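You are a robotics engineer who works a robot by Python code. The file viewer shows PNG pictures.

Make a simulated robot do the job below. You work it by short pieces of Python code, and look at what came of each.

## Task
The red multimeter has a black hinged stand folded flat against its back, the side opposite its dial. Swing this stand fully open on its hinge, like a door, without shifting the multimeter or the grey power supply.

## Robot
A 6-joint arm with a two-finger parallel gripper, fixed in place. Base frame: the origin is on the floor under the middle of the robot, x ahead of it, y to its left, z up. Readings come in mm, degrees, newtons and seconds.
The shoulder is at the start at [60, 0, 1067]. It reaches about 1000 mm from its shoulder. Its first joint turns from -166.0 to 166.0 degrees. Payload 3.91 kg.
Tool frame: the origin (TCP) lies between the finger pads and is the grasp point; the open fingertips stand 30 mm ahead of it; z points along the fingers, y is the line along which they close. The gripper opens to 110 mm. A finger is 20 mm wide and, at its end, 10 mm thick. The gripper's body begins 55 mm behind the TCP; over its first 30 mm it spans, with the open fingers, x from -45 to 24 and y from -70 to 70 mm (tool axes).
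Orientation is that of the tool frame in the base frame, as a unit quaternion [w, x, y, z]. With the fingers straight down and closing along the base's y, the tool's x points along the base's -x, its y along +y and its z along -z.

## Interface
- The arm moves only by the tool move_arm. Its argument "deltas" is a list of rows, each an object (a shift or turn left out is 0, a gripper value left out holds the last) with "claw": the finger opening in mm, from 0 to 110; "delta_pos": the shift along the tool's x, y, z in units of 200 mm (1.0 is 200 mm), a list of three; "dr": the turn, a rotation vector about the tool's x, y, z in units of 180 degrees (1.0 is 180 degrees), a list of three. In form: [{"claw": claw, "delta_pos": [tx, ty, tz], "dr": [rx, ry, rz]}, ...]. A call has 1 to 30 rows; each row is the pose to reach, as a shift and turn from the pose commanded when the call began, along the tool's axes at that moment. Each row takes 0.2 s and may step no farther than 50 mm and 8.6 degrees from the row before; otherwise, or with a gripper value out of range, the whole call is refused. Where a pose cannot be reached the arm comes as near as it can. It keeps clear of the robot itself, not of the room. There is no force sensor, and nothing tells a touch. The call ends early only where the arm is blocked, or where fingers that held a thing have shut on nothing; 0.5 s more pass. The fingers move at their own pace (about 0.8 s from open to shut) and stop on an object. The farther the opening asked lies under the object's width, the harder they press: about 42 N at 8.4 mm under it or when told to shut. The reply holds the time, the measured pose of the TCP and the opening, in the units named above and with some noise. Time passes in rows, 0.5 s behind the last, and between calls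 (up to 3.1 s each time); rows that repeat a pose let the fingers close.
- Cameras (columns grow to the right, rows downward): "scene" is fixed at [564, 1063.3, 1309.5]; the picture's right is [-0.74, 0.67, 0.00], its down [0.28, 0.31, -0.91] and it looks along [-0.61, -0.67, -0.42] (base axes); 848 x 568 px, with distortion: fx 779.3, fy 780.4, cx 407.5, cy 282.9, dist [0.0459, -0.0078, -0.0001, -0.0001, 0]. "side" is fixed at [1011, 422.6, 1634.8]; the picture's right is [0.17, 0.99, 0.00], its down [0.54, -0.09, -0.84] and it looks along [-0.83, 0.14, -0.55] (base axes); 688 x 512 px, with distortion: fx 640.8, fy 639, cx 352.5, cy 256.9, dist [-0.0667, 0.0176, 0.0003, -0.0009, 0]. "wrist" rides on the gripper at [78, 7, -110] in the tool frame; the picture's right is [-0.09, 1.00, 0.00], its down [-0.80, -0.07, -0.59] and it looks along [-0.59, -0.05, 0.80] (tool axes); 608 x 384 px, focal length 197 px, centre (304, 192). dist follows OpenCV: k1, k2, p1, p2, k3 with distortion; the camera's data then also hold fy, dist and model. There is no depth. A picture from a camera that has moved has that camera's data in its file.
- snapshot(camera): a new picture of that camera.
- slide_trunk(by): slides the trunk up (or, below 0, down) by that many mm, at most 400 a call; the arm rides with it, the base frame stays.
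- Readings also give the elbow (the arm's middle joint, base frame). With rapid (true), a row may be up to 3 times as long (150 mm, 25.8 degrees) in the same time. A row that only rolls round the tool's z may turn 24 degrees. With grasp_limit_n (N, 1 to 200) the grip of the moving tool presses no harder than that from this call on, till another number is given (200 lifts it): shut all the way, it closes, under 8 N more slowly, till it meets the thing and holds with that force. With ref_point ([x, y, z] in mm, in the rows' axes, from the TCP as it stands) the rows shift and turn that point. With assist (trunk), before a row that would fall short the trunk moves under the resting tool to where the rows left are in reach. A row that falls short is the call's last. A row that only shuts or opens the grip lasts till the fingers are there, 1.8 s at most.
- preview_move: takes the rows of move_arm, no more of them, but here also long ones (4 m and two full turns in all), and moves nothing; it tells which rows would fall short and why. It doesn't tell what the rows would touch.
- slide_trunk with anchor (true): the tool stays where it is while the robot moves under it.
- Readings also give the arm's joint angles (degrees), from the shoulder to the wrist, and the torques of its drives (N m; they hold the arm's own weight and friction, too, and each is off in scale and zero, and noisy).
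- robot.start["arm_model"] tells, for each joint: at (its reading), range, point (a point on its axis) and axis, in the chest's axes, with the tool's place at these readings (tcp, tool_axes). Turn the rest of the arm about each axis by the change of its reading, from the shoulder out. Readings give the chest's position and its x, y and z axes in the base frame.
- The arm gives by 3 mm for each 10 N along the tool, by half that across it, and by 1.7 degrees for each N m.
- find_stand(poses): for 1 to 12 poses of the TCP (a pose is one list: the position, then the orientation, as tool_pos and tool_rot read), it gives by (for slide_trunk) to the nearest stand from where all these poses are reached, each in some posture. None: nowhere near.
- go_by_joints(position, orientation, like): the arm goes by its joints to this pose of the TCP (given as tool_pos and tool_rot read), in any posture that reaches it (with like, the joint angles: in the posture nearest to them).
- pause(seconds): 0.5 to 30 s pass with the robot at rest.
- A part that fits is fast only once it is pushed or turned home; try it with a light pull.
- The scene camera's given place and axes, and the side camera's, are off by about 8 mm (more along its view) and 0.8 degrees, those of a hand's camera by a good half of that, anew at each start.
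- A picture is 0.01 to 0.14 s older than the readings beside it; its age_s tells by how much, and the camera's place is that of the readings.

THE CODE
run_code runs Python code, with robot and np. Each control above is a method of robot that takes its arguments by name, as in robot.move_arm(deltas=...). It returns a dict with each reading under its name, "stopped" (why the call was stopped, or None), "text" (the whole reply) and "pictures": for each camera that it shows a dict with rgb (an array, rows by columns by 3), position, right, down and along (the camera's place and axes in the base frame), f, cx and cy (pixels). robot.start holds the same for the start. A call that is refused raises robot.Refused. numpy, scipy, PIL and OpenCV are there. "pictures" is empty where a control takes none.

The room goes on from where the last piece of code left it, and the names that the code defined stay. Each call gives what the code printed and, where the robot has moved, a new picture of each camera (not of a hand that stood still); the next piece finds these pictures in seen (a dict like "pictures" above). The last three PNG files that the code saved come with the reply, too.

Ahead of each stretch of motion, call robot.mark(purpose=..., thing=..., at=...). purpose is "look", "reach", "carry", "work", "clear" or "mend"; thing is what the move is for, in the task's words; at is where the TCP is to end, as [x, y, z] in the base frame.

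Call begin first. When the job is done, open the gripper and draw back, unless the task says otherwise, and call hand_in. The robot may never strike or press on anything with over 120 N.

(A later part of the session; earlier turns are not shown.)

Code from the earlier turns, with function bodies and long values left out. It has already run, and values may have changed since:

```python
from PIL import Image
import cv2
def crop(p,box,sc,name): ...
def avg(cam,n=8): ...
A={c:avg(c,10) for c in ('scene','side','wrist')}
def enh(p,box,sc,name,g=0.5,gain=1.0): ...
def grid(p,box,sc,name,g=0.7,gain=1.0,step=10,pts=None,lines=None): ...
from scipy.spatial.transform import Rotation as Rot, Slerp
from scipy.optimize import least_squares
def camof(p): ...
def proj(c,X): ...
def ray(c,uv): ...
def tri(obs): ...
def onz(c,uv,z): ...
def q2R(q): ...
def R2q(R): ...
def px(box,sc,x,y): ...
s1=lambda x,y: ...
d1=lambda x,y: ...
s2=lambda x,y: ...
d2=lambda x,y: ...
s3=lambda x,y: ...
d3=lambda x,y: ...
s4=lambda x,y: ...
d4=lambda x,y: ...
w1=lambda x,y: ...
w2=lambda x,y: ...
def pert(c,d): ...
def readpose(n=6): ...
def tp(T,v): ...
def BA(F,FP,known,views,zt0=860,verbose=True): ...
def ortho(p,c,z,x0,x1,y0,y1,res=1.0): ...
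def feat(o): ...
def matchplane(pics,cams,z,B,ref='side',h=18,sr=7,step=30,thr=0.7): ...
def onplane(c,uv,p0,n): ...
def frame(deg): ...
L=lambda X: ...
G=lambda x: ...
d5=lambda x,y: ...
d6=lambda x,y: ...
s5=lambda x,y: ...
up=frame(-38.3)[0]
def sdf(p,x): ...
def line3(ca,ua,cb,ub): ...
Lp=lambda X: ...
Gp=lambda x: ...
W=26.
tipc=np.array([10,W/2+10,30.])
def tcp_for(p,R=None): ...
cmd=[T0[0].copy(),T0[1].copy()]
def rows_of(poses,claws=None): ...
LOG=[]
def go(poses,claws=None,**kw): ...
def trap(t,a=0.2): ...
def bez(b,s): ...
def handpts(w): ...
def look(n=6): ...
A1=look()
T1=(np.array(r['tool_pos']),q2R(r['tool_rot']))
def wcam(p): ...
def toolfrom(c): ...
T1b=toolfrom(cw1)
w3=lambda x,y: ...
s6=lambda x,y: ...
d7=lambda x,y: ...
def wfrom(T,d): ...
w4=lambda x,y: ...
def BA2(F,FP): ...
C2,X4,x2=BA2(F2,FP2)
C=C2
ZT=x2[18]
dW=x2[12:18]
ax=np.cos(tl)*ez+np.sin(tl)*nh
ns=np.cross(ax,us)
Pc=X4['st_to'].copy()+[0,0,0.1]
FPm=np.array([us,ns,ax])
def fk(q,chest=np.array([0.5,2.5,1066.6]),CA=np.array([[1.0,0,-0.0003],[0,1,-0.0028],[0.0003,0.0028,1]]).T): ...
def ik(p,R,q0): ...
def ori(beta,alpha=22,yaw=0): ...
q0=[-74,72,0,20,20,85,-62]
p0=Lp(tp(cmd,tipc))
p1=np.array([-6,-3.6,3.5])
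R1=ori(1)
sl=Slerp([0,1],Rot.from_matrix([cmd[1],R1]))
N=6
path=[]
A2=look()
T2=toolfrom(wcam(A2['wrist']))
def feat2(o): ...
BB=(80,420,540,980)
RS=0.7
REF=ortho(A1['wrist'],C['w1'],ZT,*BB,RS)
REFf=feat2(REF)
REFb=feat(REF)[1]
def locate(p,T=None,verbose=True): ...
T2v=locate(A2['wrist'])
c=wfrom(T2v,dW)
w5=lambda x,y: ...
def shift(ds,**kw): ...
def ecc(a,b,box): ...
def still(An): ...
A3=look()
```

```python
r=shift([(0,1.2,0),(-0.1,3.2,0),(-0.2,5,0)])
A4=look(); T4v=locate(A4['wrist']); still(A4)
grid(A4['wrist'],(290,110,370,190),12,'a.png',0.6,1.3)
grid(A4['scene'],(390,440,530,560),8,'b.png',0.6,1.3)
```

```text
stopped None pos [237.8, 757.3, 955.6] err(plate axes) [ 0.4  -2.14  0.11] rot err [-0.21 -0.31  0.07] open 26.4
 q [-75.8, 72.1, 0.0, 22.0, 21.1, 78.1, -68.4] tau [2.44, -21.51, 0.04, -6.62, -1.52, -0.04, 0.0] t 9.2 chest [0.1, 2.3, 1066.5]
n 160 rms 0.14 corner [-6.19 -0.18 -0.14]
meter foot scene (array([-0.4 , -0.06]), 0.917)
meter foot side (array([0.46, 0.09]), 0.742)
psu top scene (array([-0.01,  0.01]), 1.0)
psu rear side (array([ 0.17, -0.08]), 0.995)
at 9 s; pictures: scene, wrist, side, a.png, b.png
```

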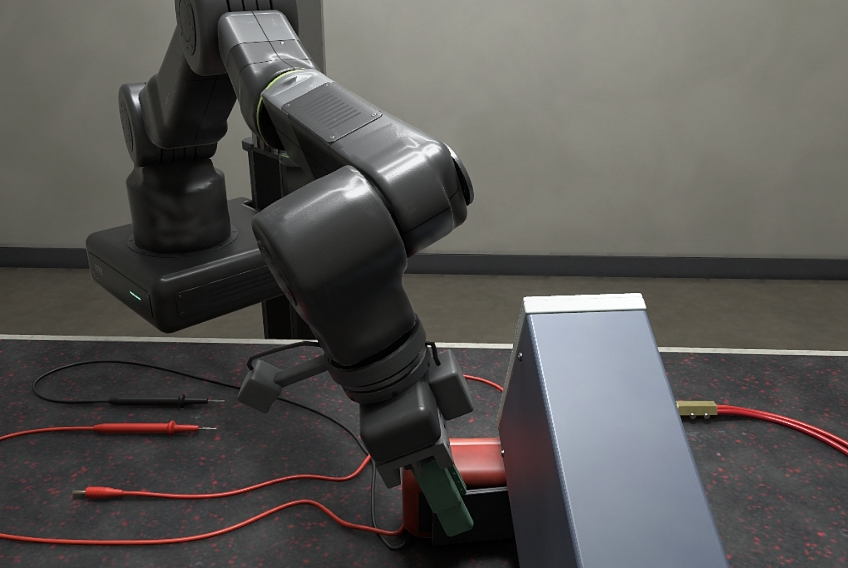

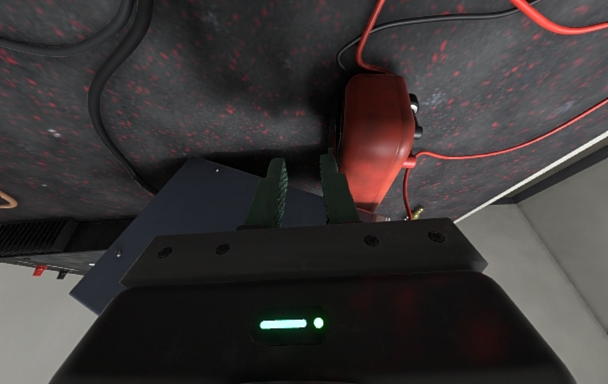

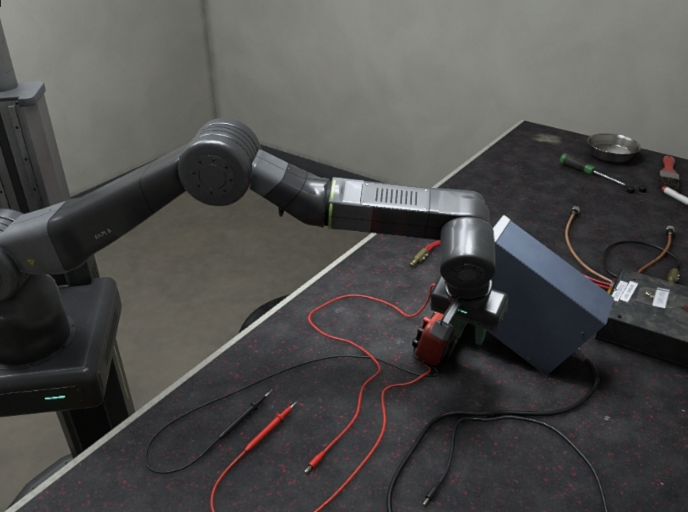

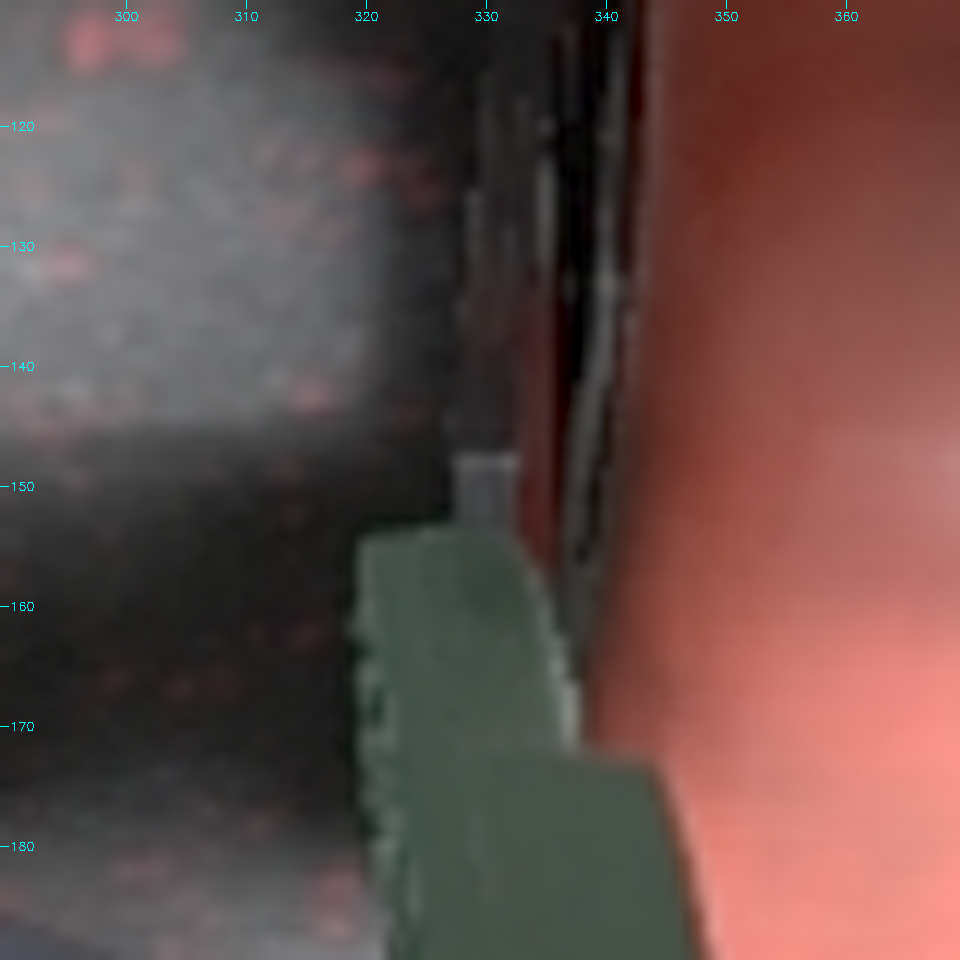

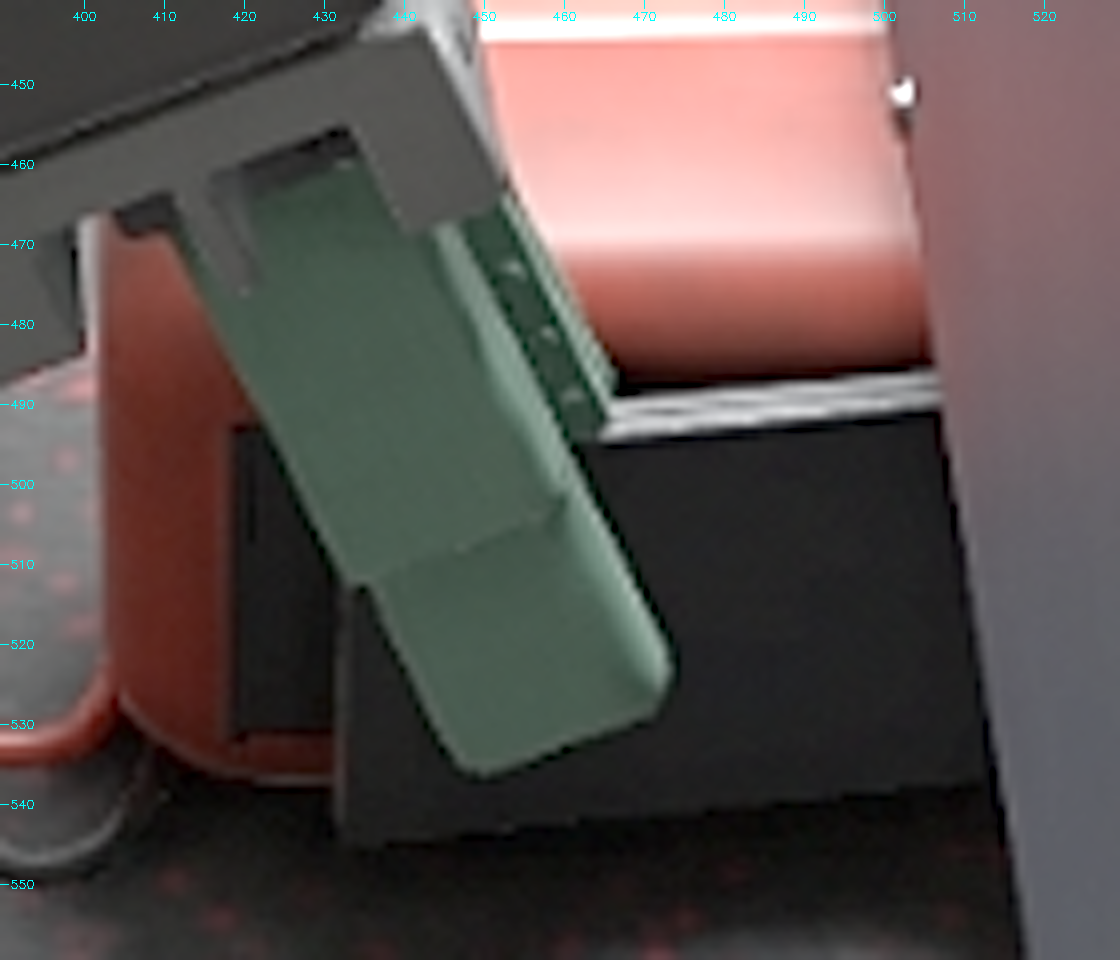

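```python
def edge(p,xs,yf,sign,hw=3):
    g=p['f32'][...,1]; out=[]
    for x in xs:
        y0=int(round(yf(x))); col=g[y0-hw-1:y0+hw+2,x]; d=sign*np.diff(col); k=np.clip(d.argmax(),1,len(d)-2); w=np.clip(d[k-1:k+2],0,None)
        out.append((x,y0-hw-1+0.5+(w@np.arange(k-1,k+2))/max(w.sum(),1e-6)))
    return np.array(out)
def line_on(pts,h):
    Q=np.array([Lp(onplane(C['scene'],uv,Gp((0,0,h)),ax)) for uv in pts]); k=np.polyfit(Q[:,0],Q[:,1],1); return k,np.std(Q[:,1]-np.polyval(k,Q[:,0]))
xs=range(468,505)
ka,sa=line_on(edge(A3['scene'],xs,lambda x:491.6-(x-464)*0.035,-1),0); kb,sb=line_on(edge(A4['scene'],xs,lambda x:494.8-(x-464)*0.1,-1),0)
print('top',np.degrees(ka[0]),ka[1],np.degrees(kb[0]),kb[1],sa,sb,'cross u',-(kb[1]-ka[1])/(kb[0]-ka[0]))
xs=range(437,509)
ka,sa=line_on(edge(A3['scene'],xs,lambda x:541-(x-433)*0.05,-1),-58.9); kb,sb=line_on(edge(A4['scene'],xs,lambda x:545.5-(x-433)*0.105,-1),-58.9)
print('bot',np.degrees(ka[0]),ka[1],np.degrees(kb[0]),kb[1],sa,sb,'cross u',-(kb[1]-ka[1])/(kb[0]-ka[0]))
for uv in [d5(608,525),d5(680,345),d5(780,120)]: print('side, on plate',Lp(onplane(C['side'],uv,Pc,ns)))
for uv in [d6(703,1022),d6(105,575),d6(235,668),d6(400,226)]: print('psu edge',Lp(onplane(C['side'],uv,X4['scr1']-up*1.5,up)))
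print('bottom corner height',Gp((0,0,-58.9))[2]-ZT)
grid(A4['side'],(425,310,490,372),15,'a.png',0.6,2)
```

```text
top 0.033015777423242416 -0.8971129285409905 3.805670810133634 3.4049486671123175 0.07523552801434483 0.09660821852440063 cross u -65.33594259191122
bot 0.6351563084159824 0.3107410642523563 3.58015049864481 3.920809445654557 0.23174665532354508 0.2295942977597348 cross u -70.23500511282799
side, on plate [-76.95  -0.   -66.21]
side, on plate [-75.11   0.   -38.33]
side, on plate [-81.14  -0.   -11.13]
psu edge [-57.37 164.63 -30.15]
psu edge [-56.37 -40.72  20.98]
psu edge [-56.59   3.94  11.13]
psu edge [-56.73  -0.07 172.76]
bottom corner height 7.023255740811237
at 9 s; pictures: a.png
```

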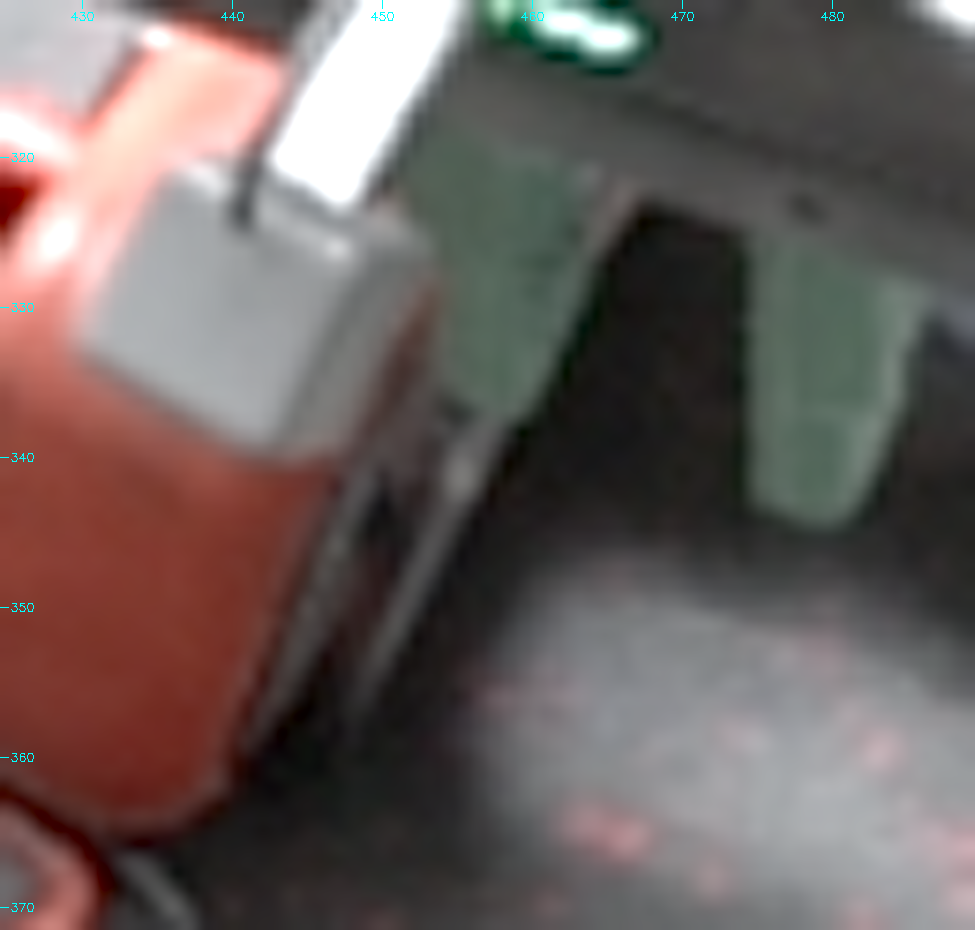

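```python
H=np.array([-67.,-2.5,0]); beta=1.
def arc(pnow,dth,beta1,N,dh=0.):
    global beta
    c0=Lp(tp(cmd,tipc)); path=[]
    for i in range(1,N+1):
        s=float(trap(i/N,0.25)); R=ori(beta+(beta1-beta)*s)
        d=Rot.from_euler('z',dth*s,degrees=True).apply(pnow-H)+H-pnow+[0,0,dh*s]
        path.append((tcp_for(c0+d,R),R))
    beta=beta1; return path
r=go(arc(Lp(tp(T4v,tipc)),16.5,-2,8))
A5=look(); T5v=locate(A5['wrist']); still(A5); print('cmd corner',Lp(tp(cmd,tipc)))
grid(A5['wrist'],(290,70,390,190),9,'a.png',0.5,1.5)
grid(A5['scene'],(390,448,530,568),8,'b.png',0.5,1.5)
grid(A5['side'],(425,310,500,380),14,'c.png',0.6,2)
```

```text
stopped None pos [245.3, 771.9, 953.6] err(plate axes) [ 0.31 -1.28  0.52] rot err [-0.25 -0.25 -0.07] open 26.2
 q [-75.9, 73.6, 0.0, 19.4, 20.1, 76.6, -69.0] tau [0.36, -22.05, 0.03, -6.15, -1.18, -0.23, 0.04] t 11.0 chest [0.3, 2.3, 1066.5]
n 136 rms 0.12 corner [-8.9  17.43 -0.04]
meter foot scene (array([-0.41, -0.06]), 0.915)
meter foot side (array([0.43, 0.01]), 0.808)
psu top scene (array([0.02, 0.  ]), 1.0)
psu rear side (array([ 0.17, -0.14]), 0.994)
cmd corner [-8.96 19.08 -0.9 ]
at 11 s; pictures: scene, wrist, side, a.png, b.png, c.png
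```

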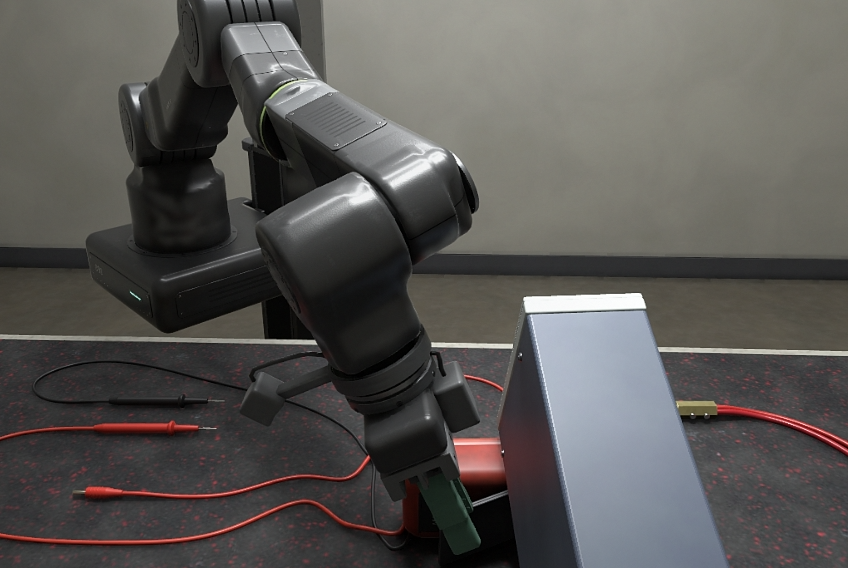

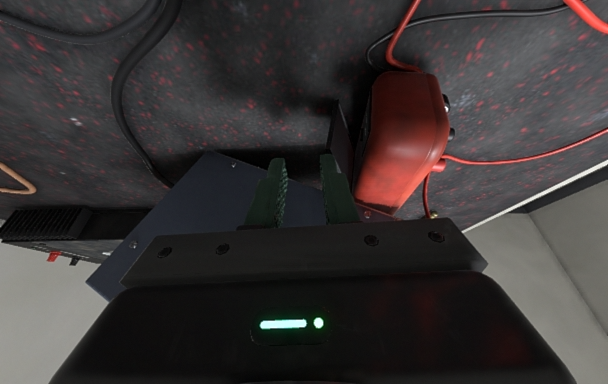

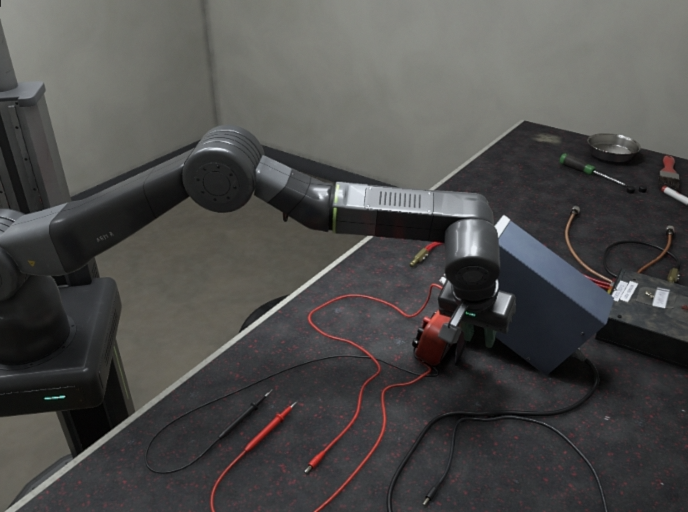

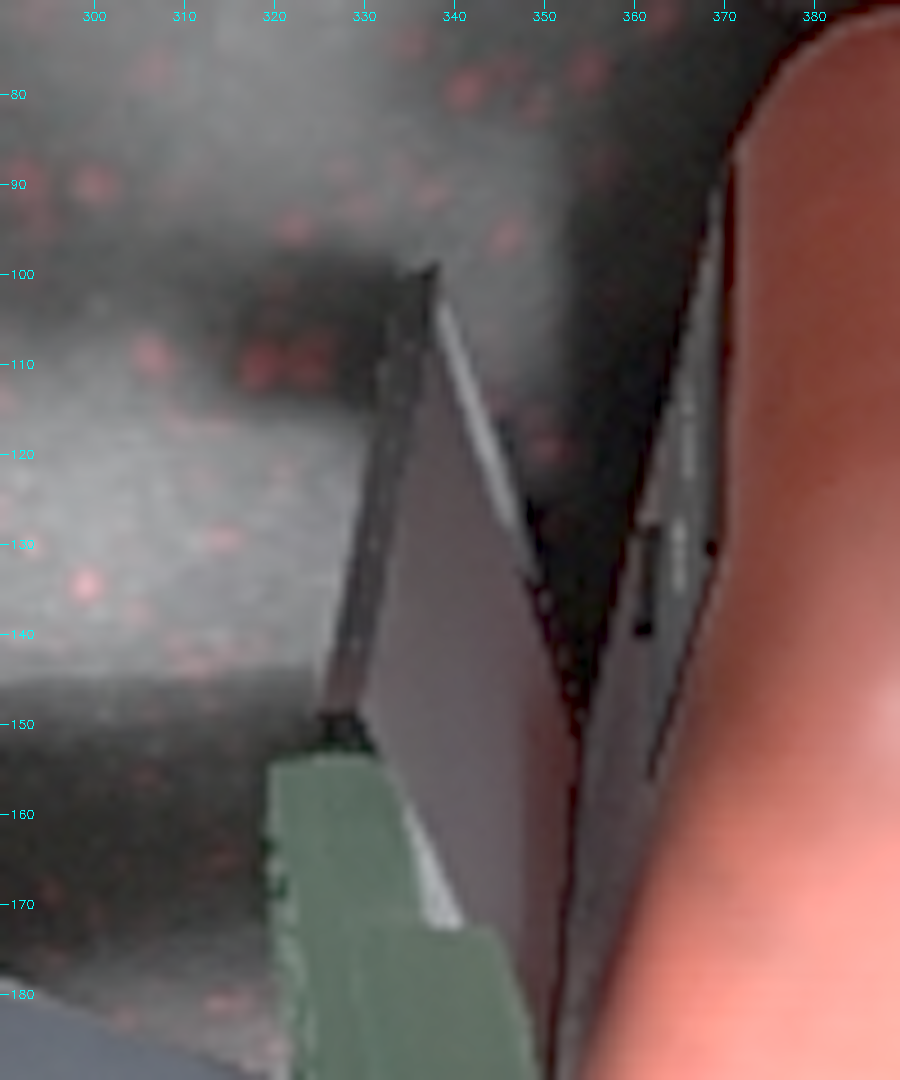

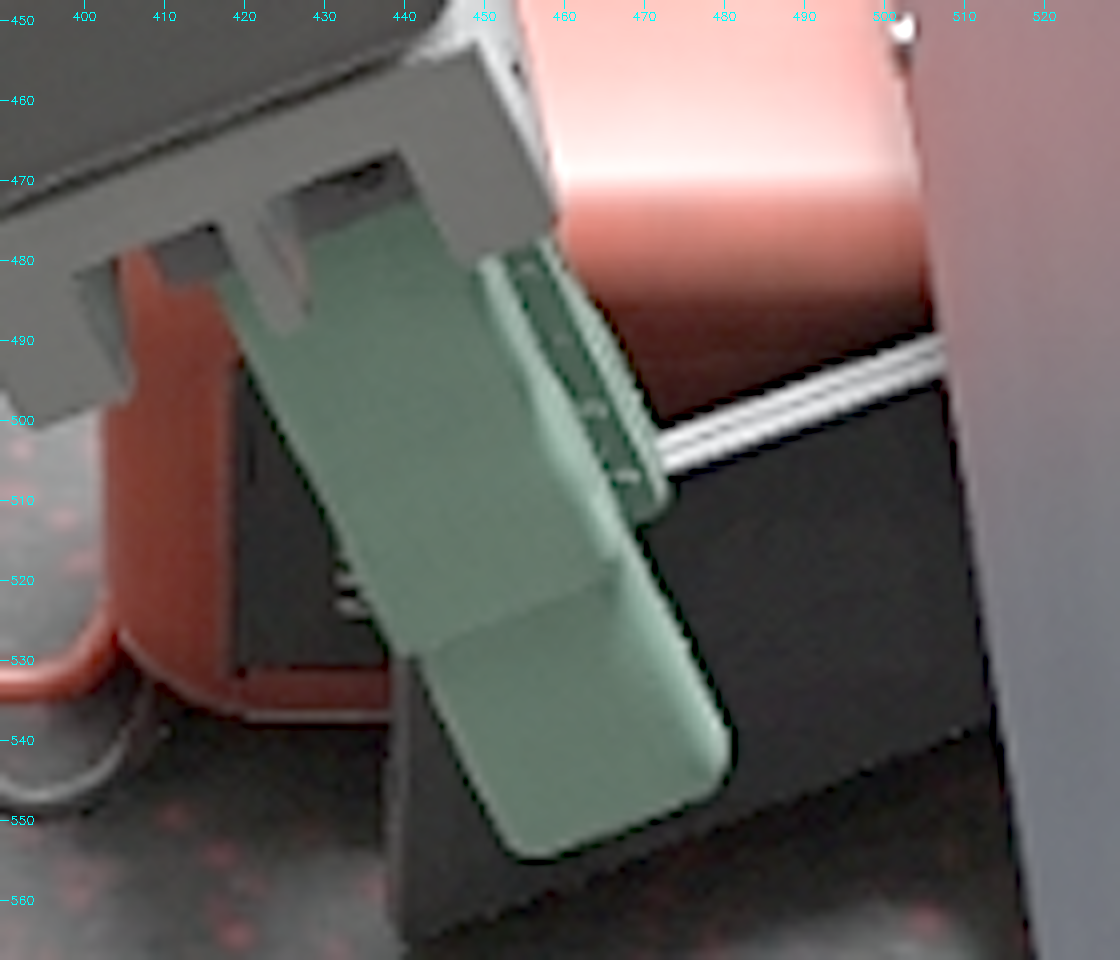

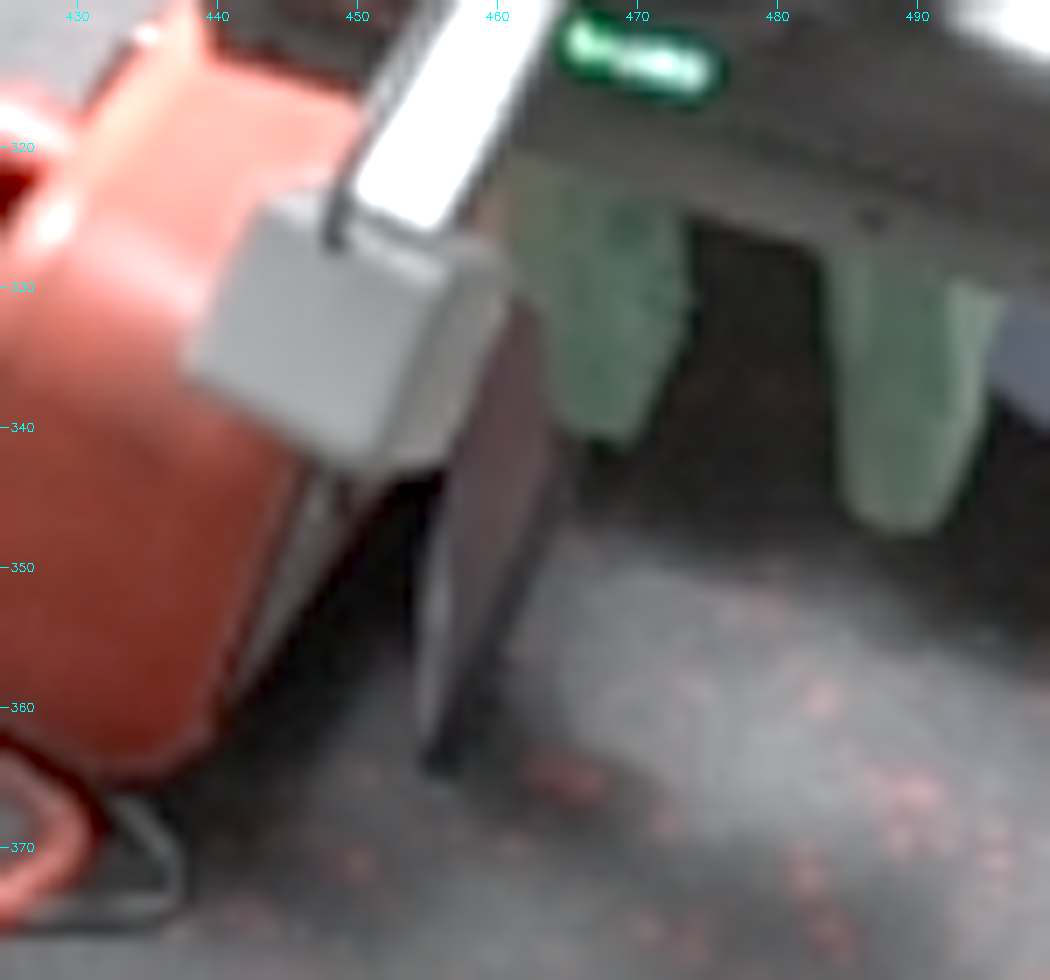

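```python
c5=wfrom(T5v,dW); w6=lambda x,y:px((290,70),9,x,y); s7=lambda x,y:px((390,448),8,x,y); d8=lambda x,y:px((425,310),14,x,y)
ka,sa=line_on(edge(A3['scene'],range(468,505),lambda x:491.6-(x-464)*0.035,-1),0)
kb,sb=line_on(edge(A5['scene'],range(476,505),lambda x:506.6-(x-474)*0.365,-1),0)
print('top',np.degrees(np.arctan(kb[0])),kb[1],sb,'cross u',-(kb[1]-ka[1])/(kb[0]-ka[0]))
ka2,sa=line_on(edge(A3['scene'],range(437,509),lambda x:541-(x-433)*0.05,-1),-58.9)
kb,sb=line_on(edge(A5['scene'],range(444,509),lambda x:566-(x-441)*0.385,-1),-58.9)
print('bot',np.degrees(np.arctan(kb[0])),kb[1],sb,'cross u',-(kb[1]-ka2[1])/(kb[0]-ka2[0]))
X,e=tri([(c5,w6(438,262)),(C['scene'],s7(389,912)),(C['side'],d8(420,776))]); print('inner bottom',Lp(X),X[2]-ZT,np.ravel(e))
X,e=tri([(c5,w6(402,272)),(C['scene'],s7(405,952)),(C['side'],d8(458,780))]); print('outer bottom',Lp(X),X[2]-ZT,np.ravel(e))
print('top corners',Lp(onplane(c5,w6(320,715),Pc,ax)),Lp(onplane(c5,w6(361,708),Pc,ax)))
print('hinge line',[Lp(onplane(c5,uv,Gp((0,-5.5,0)),ns)) for uv in[w6(583,712),w6(545,1070)]])
def plate_lines(c,th,col=(0,255,0)):
    V=np.array([(u,n,h) for u in(H[0],0) for n in(-5,0) for h in(-58.5,0)],float); V=Rot.from_euler('z',th,degrees=True).apply(V-H)+H
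    U=proj(c,Gp(V)); return [(U[i],U[j],col) for i in range(8) for j in range(i) if bin(i^j).count('1')==1]
for be,th in[(-4,30),(-6,40),(-8,50),(-10,60),(-10,75)]:
    p=Rot.from_euler('z',th,degrees=True).apply([61,0,0])+H; R=ori(be); T=(tcp_for(p,R),R)
    print(th,ik(T[0],R,q0)[0][3].round(1),'min u',Lp(tp(T,handpts(W)))[:,0].min().round(1))
```

```text
top 20.009397023188527 24.07569808621237 0.080691260128107 cross u -68.68592433829282
bot 19.826190681239737 24.680451286511936 0.45266230116399186 cross u -69.73672563311135
inner bottom [ -3.91  19.36 -58.46] 3.59107610841113 [ 0.03  0.08 -0.06  0.06 -0.    0.  ]
outer bottom [ -5.36  23.4  -58.36] 2.885441276536312 [-0.7   0.34  0.27 -0.59 -0.3   0.27]
top corners [-5.45 22.59  0.  ] [-4.22 19.27 -0.  ]
hinge line [array([-107.02,   -5.5 , -100.54]), array([-117.26,   -5.5 ,  -40.34])]
30 17.8 min u -33.3
40 16.6 min u -39.4
50 15.6 min u -46.9
60 15.0 min u -55.7
75 8.7 min u -70.4
at 11 s; pictures: none, as the robot has not moved
```

```python
H=np.array([-69.,-2.5,0])
path=arc(Lp(tp(T5v,tipc)),13,-5,7,dh=-0.2)
robot.mark(purpose='work',thing='black hinged stand',at=path[-1][0].tolist())
r=go(path)
def angle(An,guess):
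    best=None
    g=An['scene']['f32'][...,1]
    from scipy.ndimage import map_coordinates
    ths=np.arange(guess-15,guess+6,0.1); sc=[]
    for th in ths:
        f=lambda n:proj(C['scene'],Gp(Rot.from_euler('z',th,degrees=True).apply(np.c_[np.arange(16,38,1.),np.full(22,n),np.zeros(22)])+H))
        v=lambda n:map_coordinates(g,f(n).T[::-1],order=1).mean()
        sc.append(v(0.9)-v(2.3)+v(-2.0)-v(-3.4))
    return ths[int(np.argmax(sc))].round(1)
def report(guess):
    An=look(); T=locate(An['wrist']); still(An); p=Lp(tp(T,tipc))-H; q=Lp(tp(cmd,tipc))-H
    th=angle(An,guess); print('cmd corner',q+H,'finger angle',np.degrees(np.arctan2(p[1],p[0])).round(1),'r',np.hypot(*p[:2]).round(1),'stand',th)
    grid(An['wrist'],(290,70,410,190),9,'a.png',0.5,1.5)
    grid(An['scene'],(390,448,530,568),8,'b.png',0.5,1.5)
    grid(An['side'],(425,310,500,380),14,'c.png',0.6,2)
    return An,T,th
print(angle(A5,20),angle(A4,4),angle(A3,0))
A6,T6v,th=report(33)
```

```text
stopped None pos [248.0, 782.4, 952.6] err(plate axes) [ 1.9  -2.49  0.98] rot err [-0.23  0.27 -0.14] open 26.7
 q [-76.4, 74.2, 0.0, 18.8, 18.4, 74.0, -69.2] tau [-0.19, -21.55, 0.05, -7.21, -0.77, -1.27, -0.02] t 12.6 chest [0.4, 2.0, 1068.3]
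19.9 3.5 0.3
n 118 rms 0.08 corner [-13.6   28.73  -0.36]
meter foot scene (array([-0.39, -0.13]), 0.925)
meter foot side (array([ 0.7 , -0.05]), 0.818)
psu top scene (array([0.1 , 0.03]), 0.999)
psu rear side (array([ 0.24, -0.17]), 0.992)
cmd corner [-14.99  32.08  -1.1 ] finger angle 29.4 r 63.6 stand 31.0
at 13 s; pictures: scene, wrist, side, a.png, b.png, c.png
```

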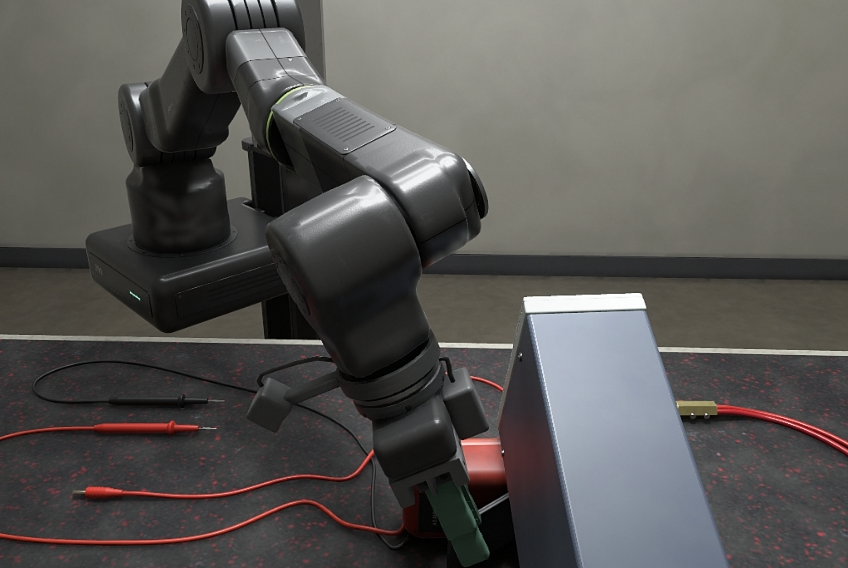

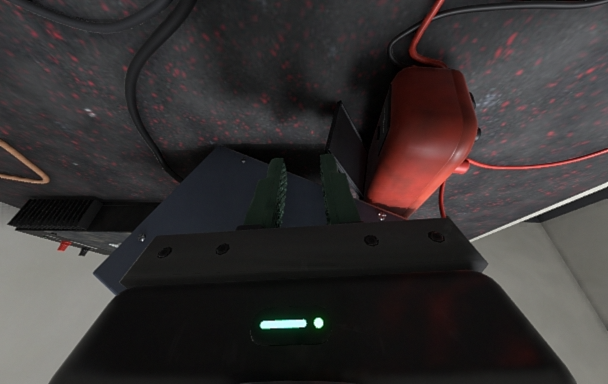

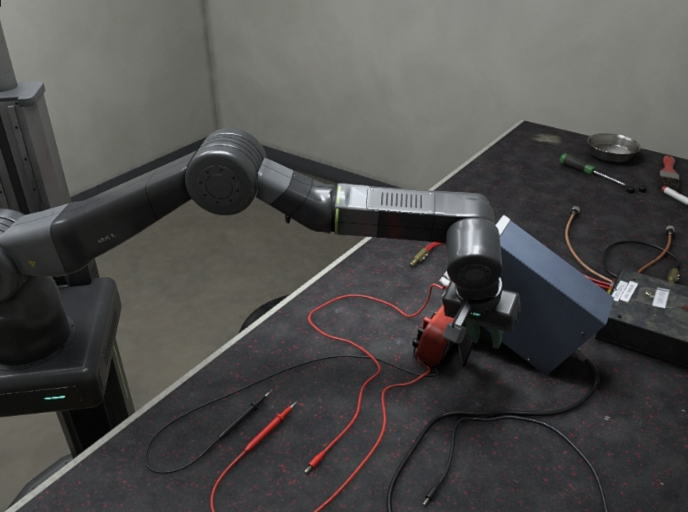

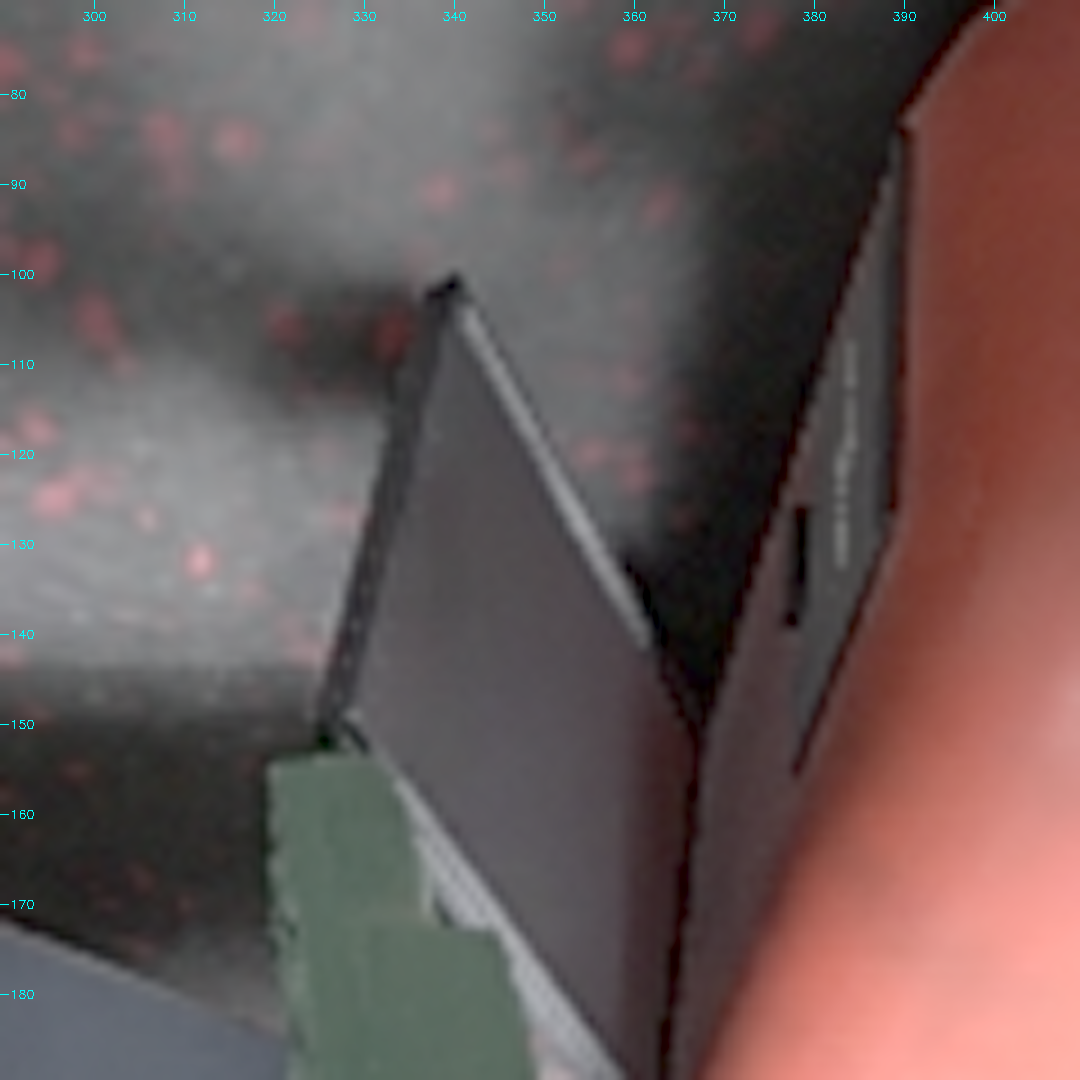

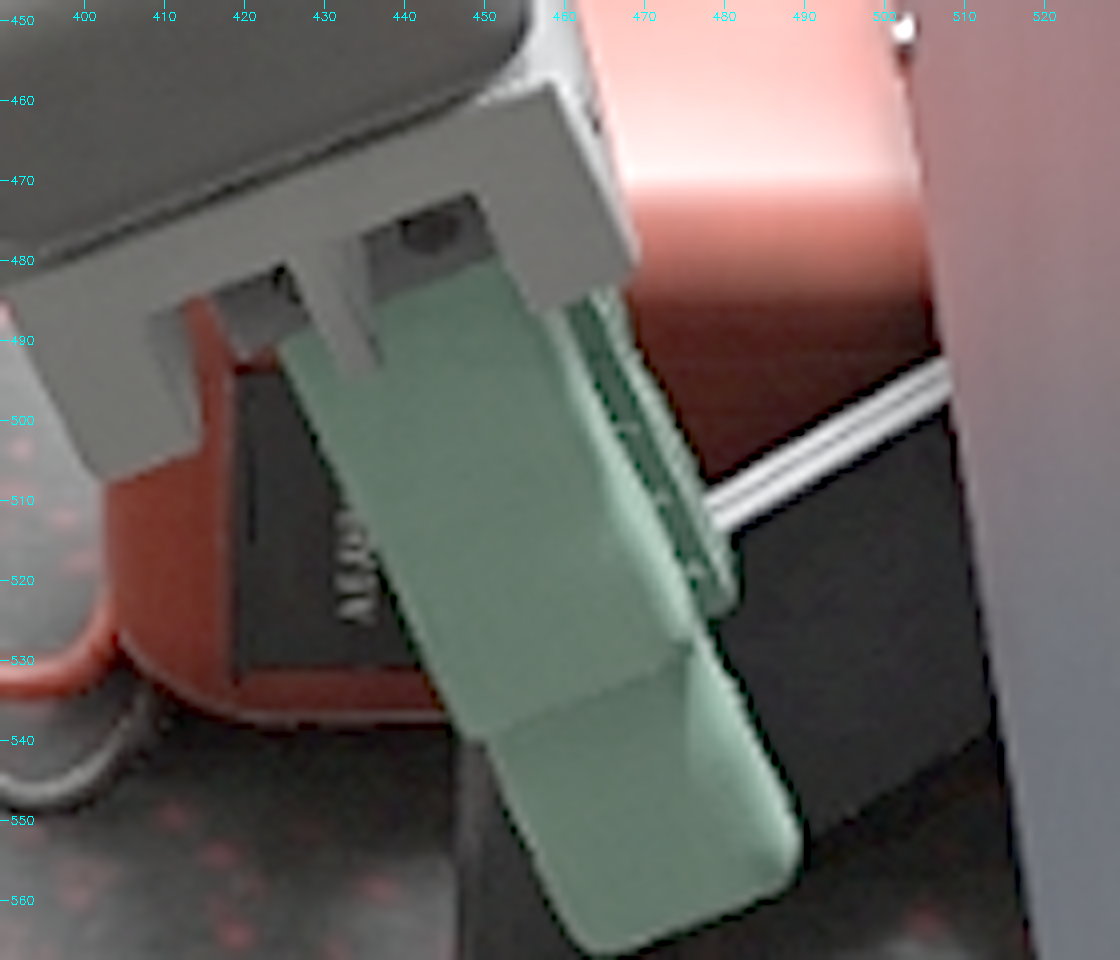

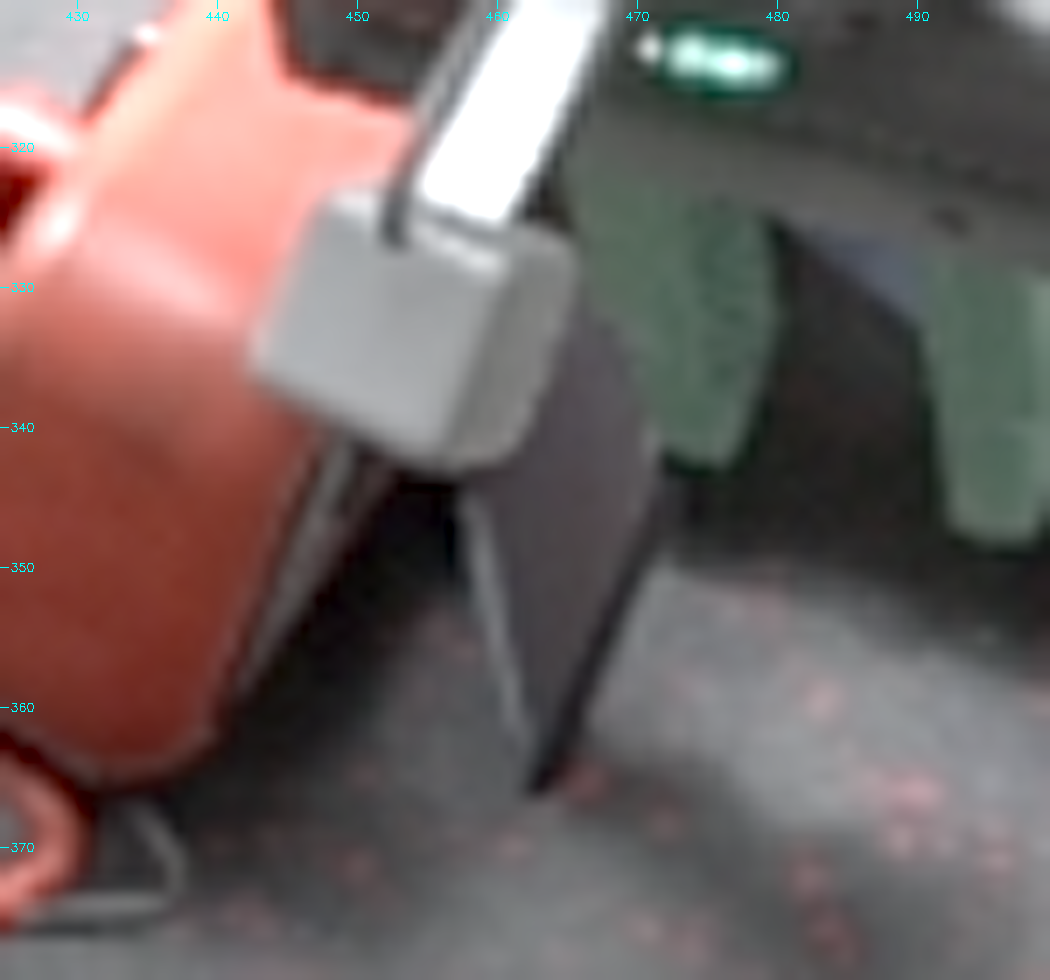

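```python
c6=wfrom(T6v,dW)
def redge(p,xs,y0,sign,hw=3,ch=0):
    q={'f32':np.stack([p['f32'][...,0]-p['f32'][...,1]]*3,-1)} if ch==0 else p
    return edge(q,xs,lambda x:y0,sign,hw)[:,1].mean().round(2)
def meter(An):
    return [redge(An['scene'],range(490,497),438,1),redge(An['scene'],range(485,497),444,-1,2,1),redge(An['scene'],range(420,430),537,-1),redge(An['scene'],range(420,429),531,1,2)]
for n,An in[('0',A),('3',A3),('4',A4),('5',A5),('6',A6)]: print(n,np.array(meter(An)))
for b in[(408,322,428,350),(420,312,434,326)]: print('side plugs',ecc(A5['side'],A6['side'],b))
X,e=tri([(c6,w6(459,272)),(C['scene'],s7(455,900)),(C['side'],d8(527,798))][::2]); print('inner bottom (2 views)',Lp(X),X[2]-ZT)
for nm,uv in[('inner',w6(459,272)),('outer',w6(425,293))]:
    print(nm,'on h=-58.4',Lp(onplane(c6,uv,Gp((0,0,-58.4)),ax)),onplane(c6,uv,Gp((0,0,-58.4)),ax)[2]-ZT,'on table',Lp(onz(c6,uv,ZT)))
grid(A6['wrist'],(310,85,370,160),14,'a.png',0.5,1.5,lines=plate_lines(c6,31))
a=enh(A5['wrist'],(312,88,352,122),16,None,0.6,2);b=enh(A6['wrist'],(312,88,352,122),16,None,0.6,2)
Image.fromarray(np.concatenate([a,b],1)).save('b.png')
Bx=(200,270,720,800)
O=[ortho(p['wrist'],c,ZT,*Bx,0.15) for p,c in[(A1,C['w1']),(A5,c5),(A6,c6)]]
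Image.fromarray(np.concatenate([np.clip((np.clip(o*2,0,255)/255)**0.6*255,0,255).astype(np.uint8) for o in O],1)).save('c.png')
```

```text
0 [437.19 443.77 537.03 531.44]
3 [437.26 443.77 537.02 531.59]
4 [437.3  443.79 537.06 531.59]
5 [437.36 443.87 537.16 531.57]
6 [437.49 444.18 537.46 531.61]
side plugs ([0.4399999976158142, -0.05999999865889549], 0.879)
side plugs ([0.2800000011920929, 0.10000000149011612], 0.945)
inner bottom (2 views) [-10.04  31.57 -59.58] 0.06225200182473145
inner on h=-58.4 [ -9.    31.13 -58.4 ] 1.3069964238264902 on table [ -9.87  31.26 -59.71]
outer on h=-58.4 [-11.49  34.29 -58.4 ] 0.676153358567376 on table [-11.95  34.37 -59.07]
at 13 s; pictures: a.png, b.png, c.png
```

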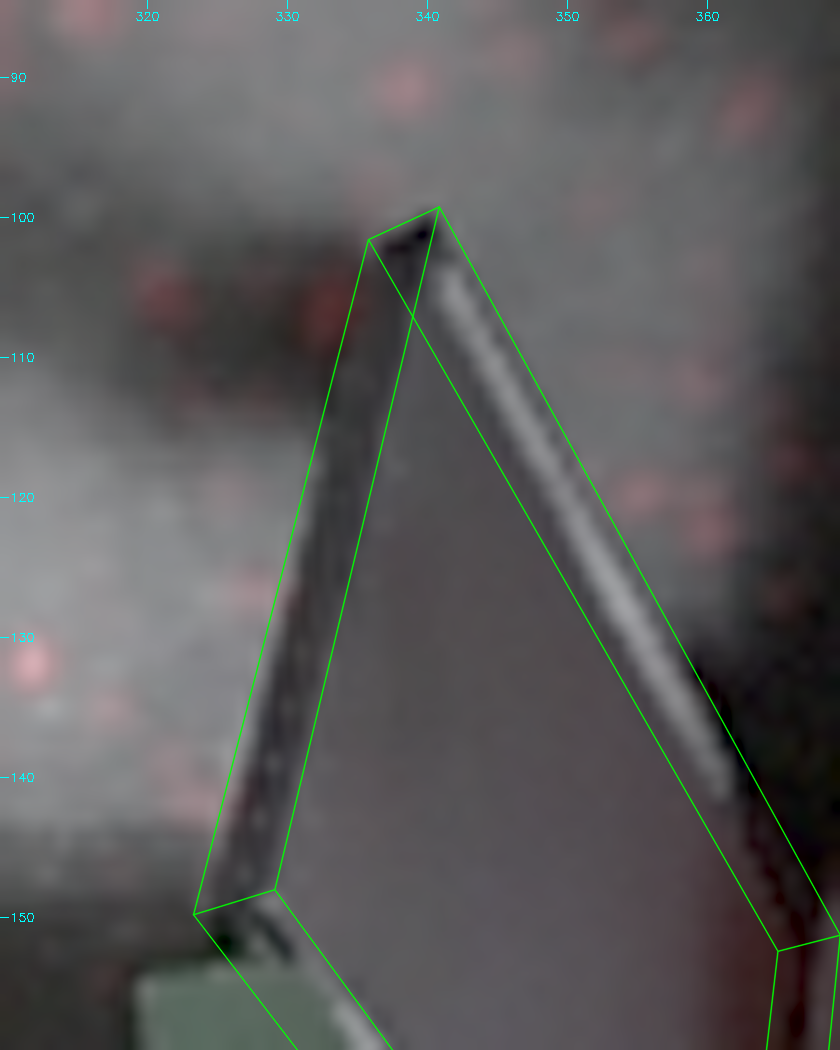

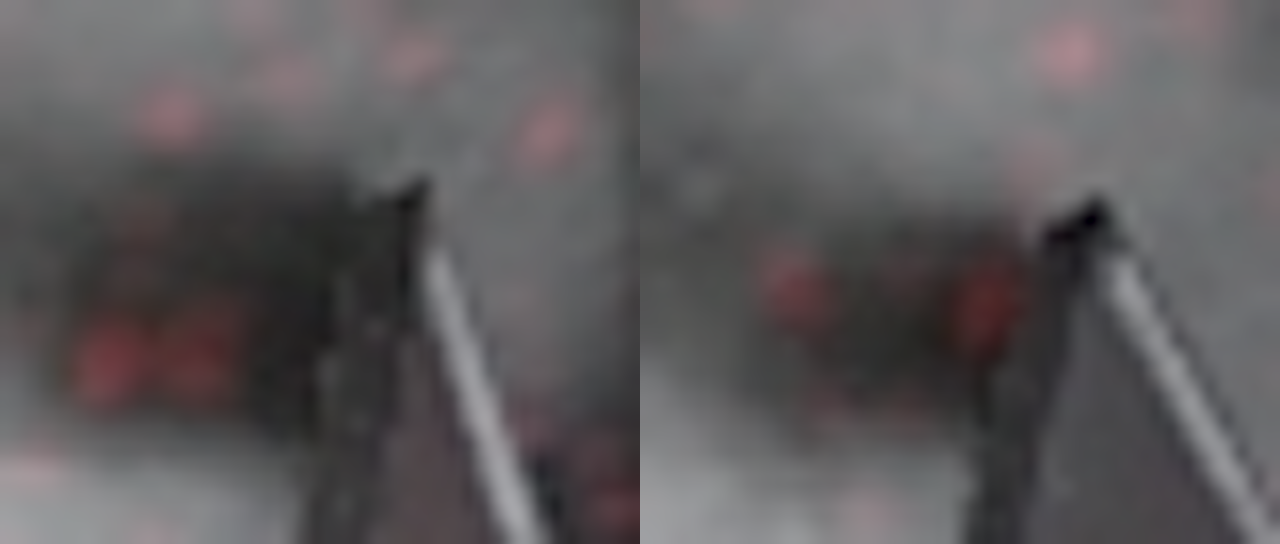

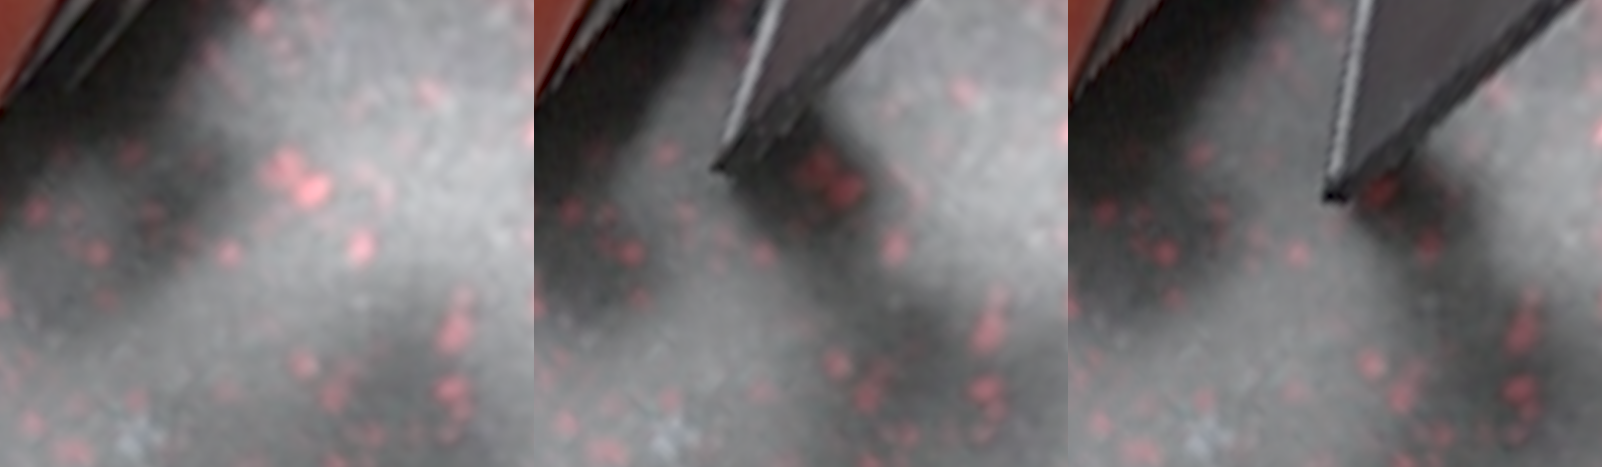

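```python
def hp(p,box,sc):
    a=np.log(p['f32'][box[1]:box[3],box[0]:box[2],0]+12); a=a-cv2.GaussianBlur(a,(0,0),2.5)
    return cv2.resize(a,None,fx=sc,fy=sc,interpolation=cv2.INTER_NEAREST)
def dif(a,b,box,sc): return np.clip(128+500*(hp(b,box,sc)-hp(a,box,sc)),0,255).astype(np.uint8)
bx=(385,425,520,555)
Image.fromarray(np.concatenate([dif(A3['scene'],A5['scene'],bx,6),dif(A5['scene'],A6['scene'],bx,6)],1)).save('a.png')
bx=(402,300,462,378)
Image.fromarray(np.concatenate([dif(A3['side'],A5['side'],bx,11),dif(A5['side'],A6['side'],bx,11)],1)).save('b.png')
bx=(396,480,440,545)
Image.fromarray(np.concatenate([enh(p['scene'],bx,9,None,0.5,2) for p in(A,A3,A5,A6)],1)).save('c.png')
for cm,rr in LOG: print(rr['joint torques'],rr['opening'])
```

```text
[0.39, -23.91, -0.05, -7.71, -0.68, 0.02, 0.03] 25.8
[0.44, -23.03, -0.08, -7.38, -0.84, -0.15, 0.03] 25.8
[3.38, -21.58, 0.04, -5.75, -1.45, 0.35, -0.05] 25.7
[2.44, -21.51, 0.04, -6.62, -1.52, -0.04, 0.0] 26.4
[0.36, -22.05, 0.03, -6.15, -1.18, -0.23, 0.04] 26.2
[-0.19, -21.55, 0.05, -7.21, -0.77, -1.27, -0.02] 26.7
at 13 s; pictures: a.png, b.png, c.png
```

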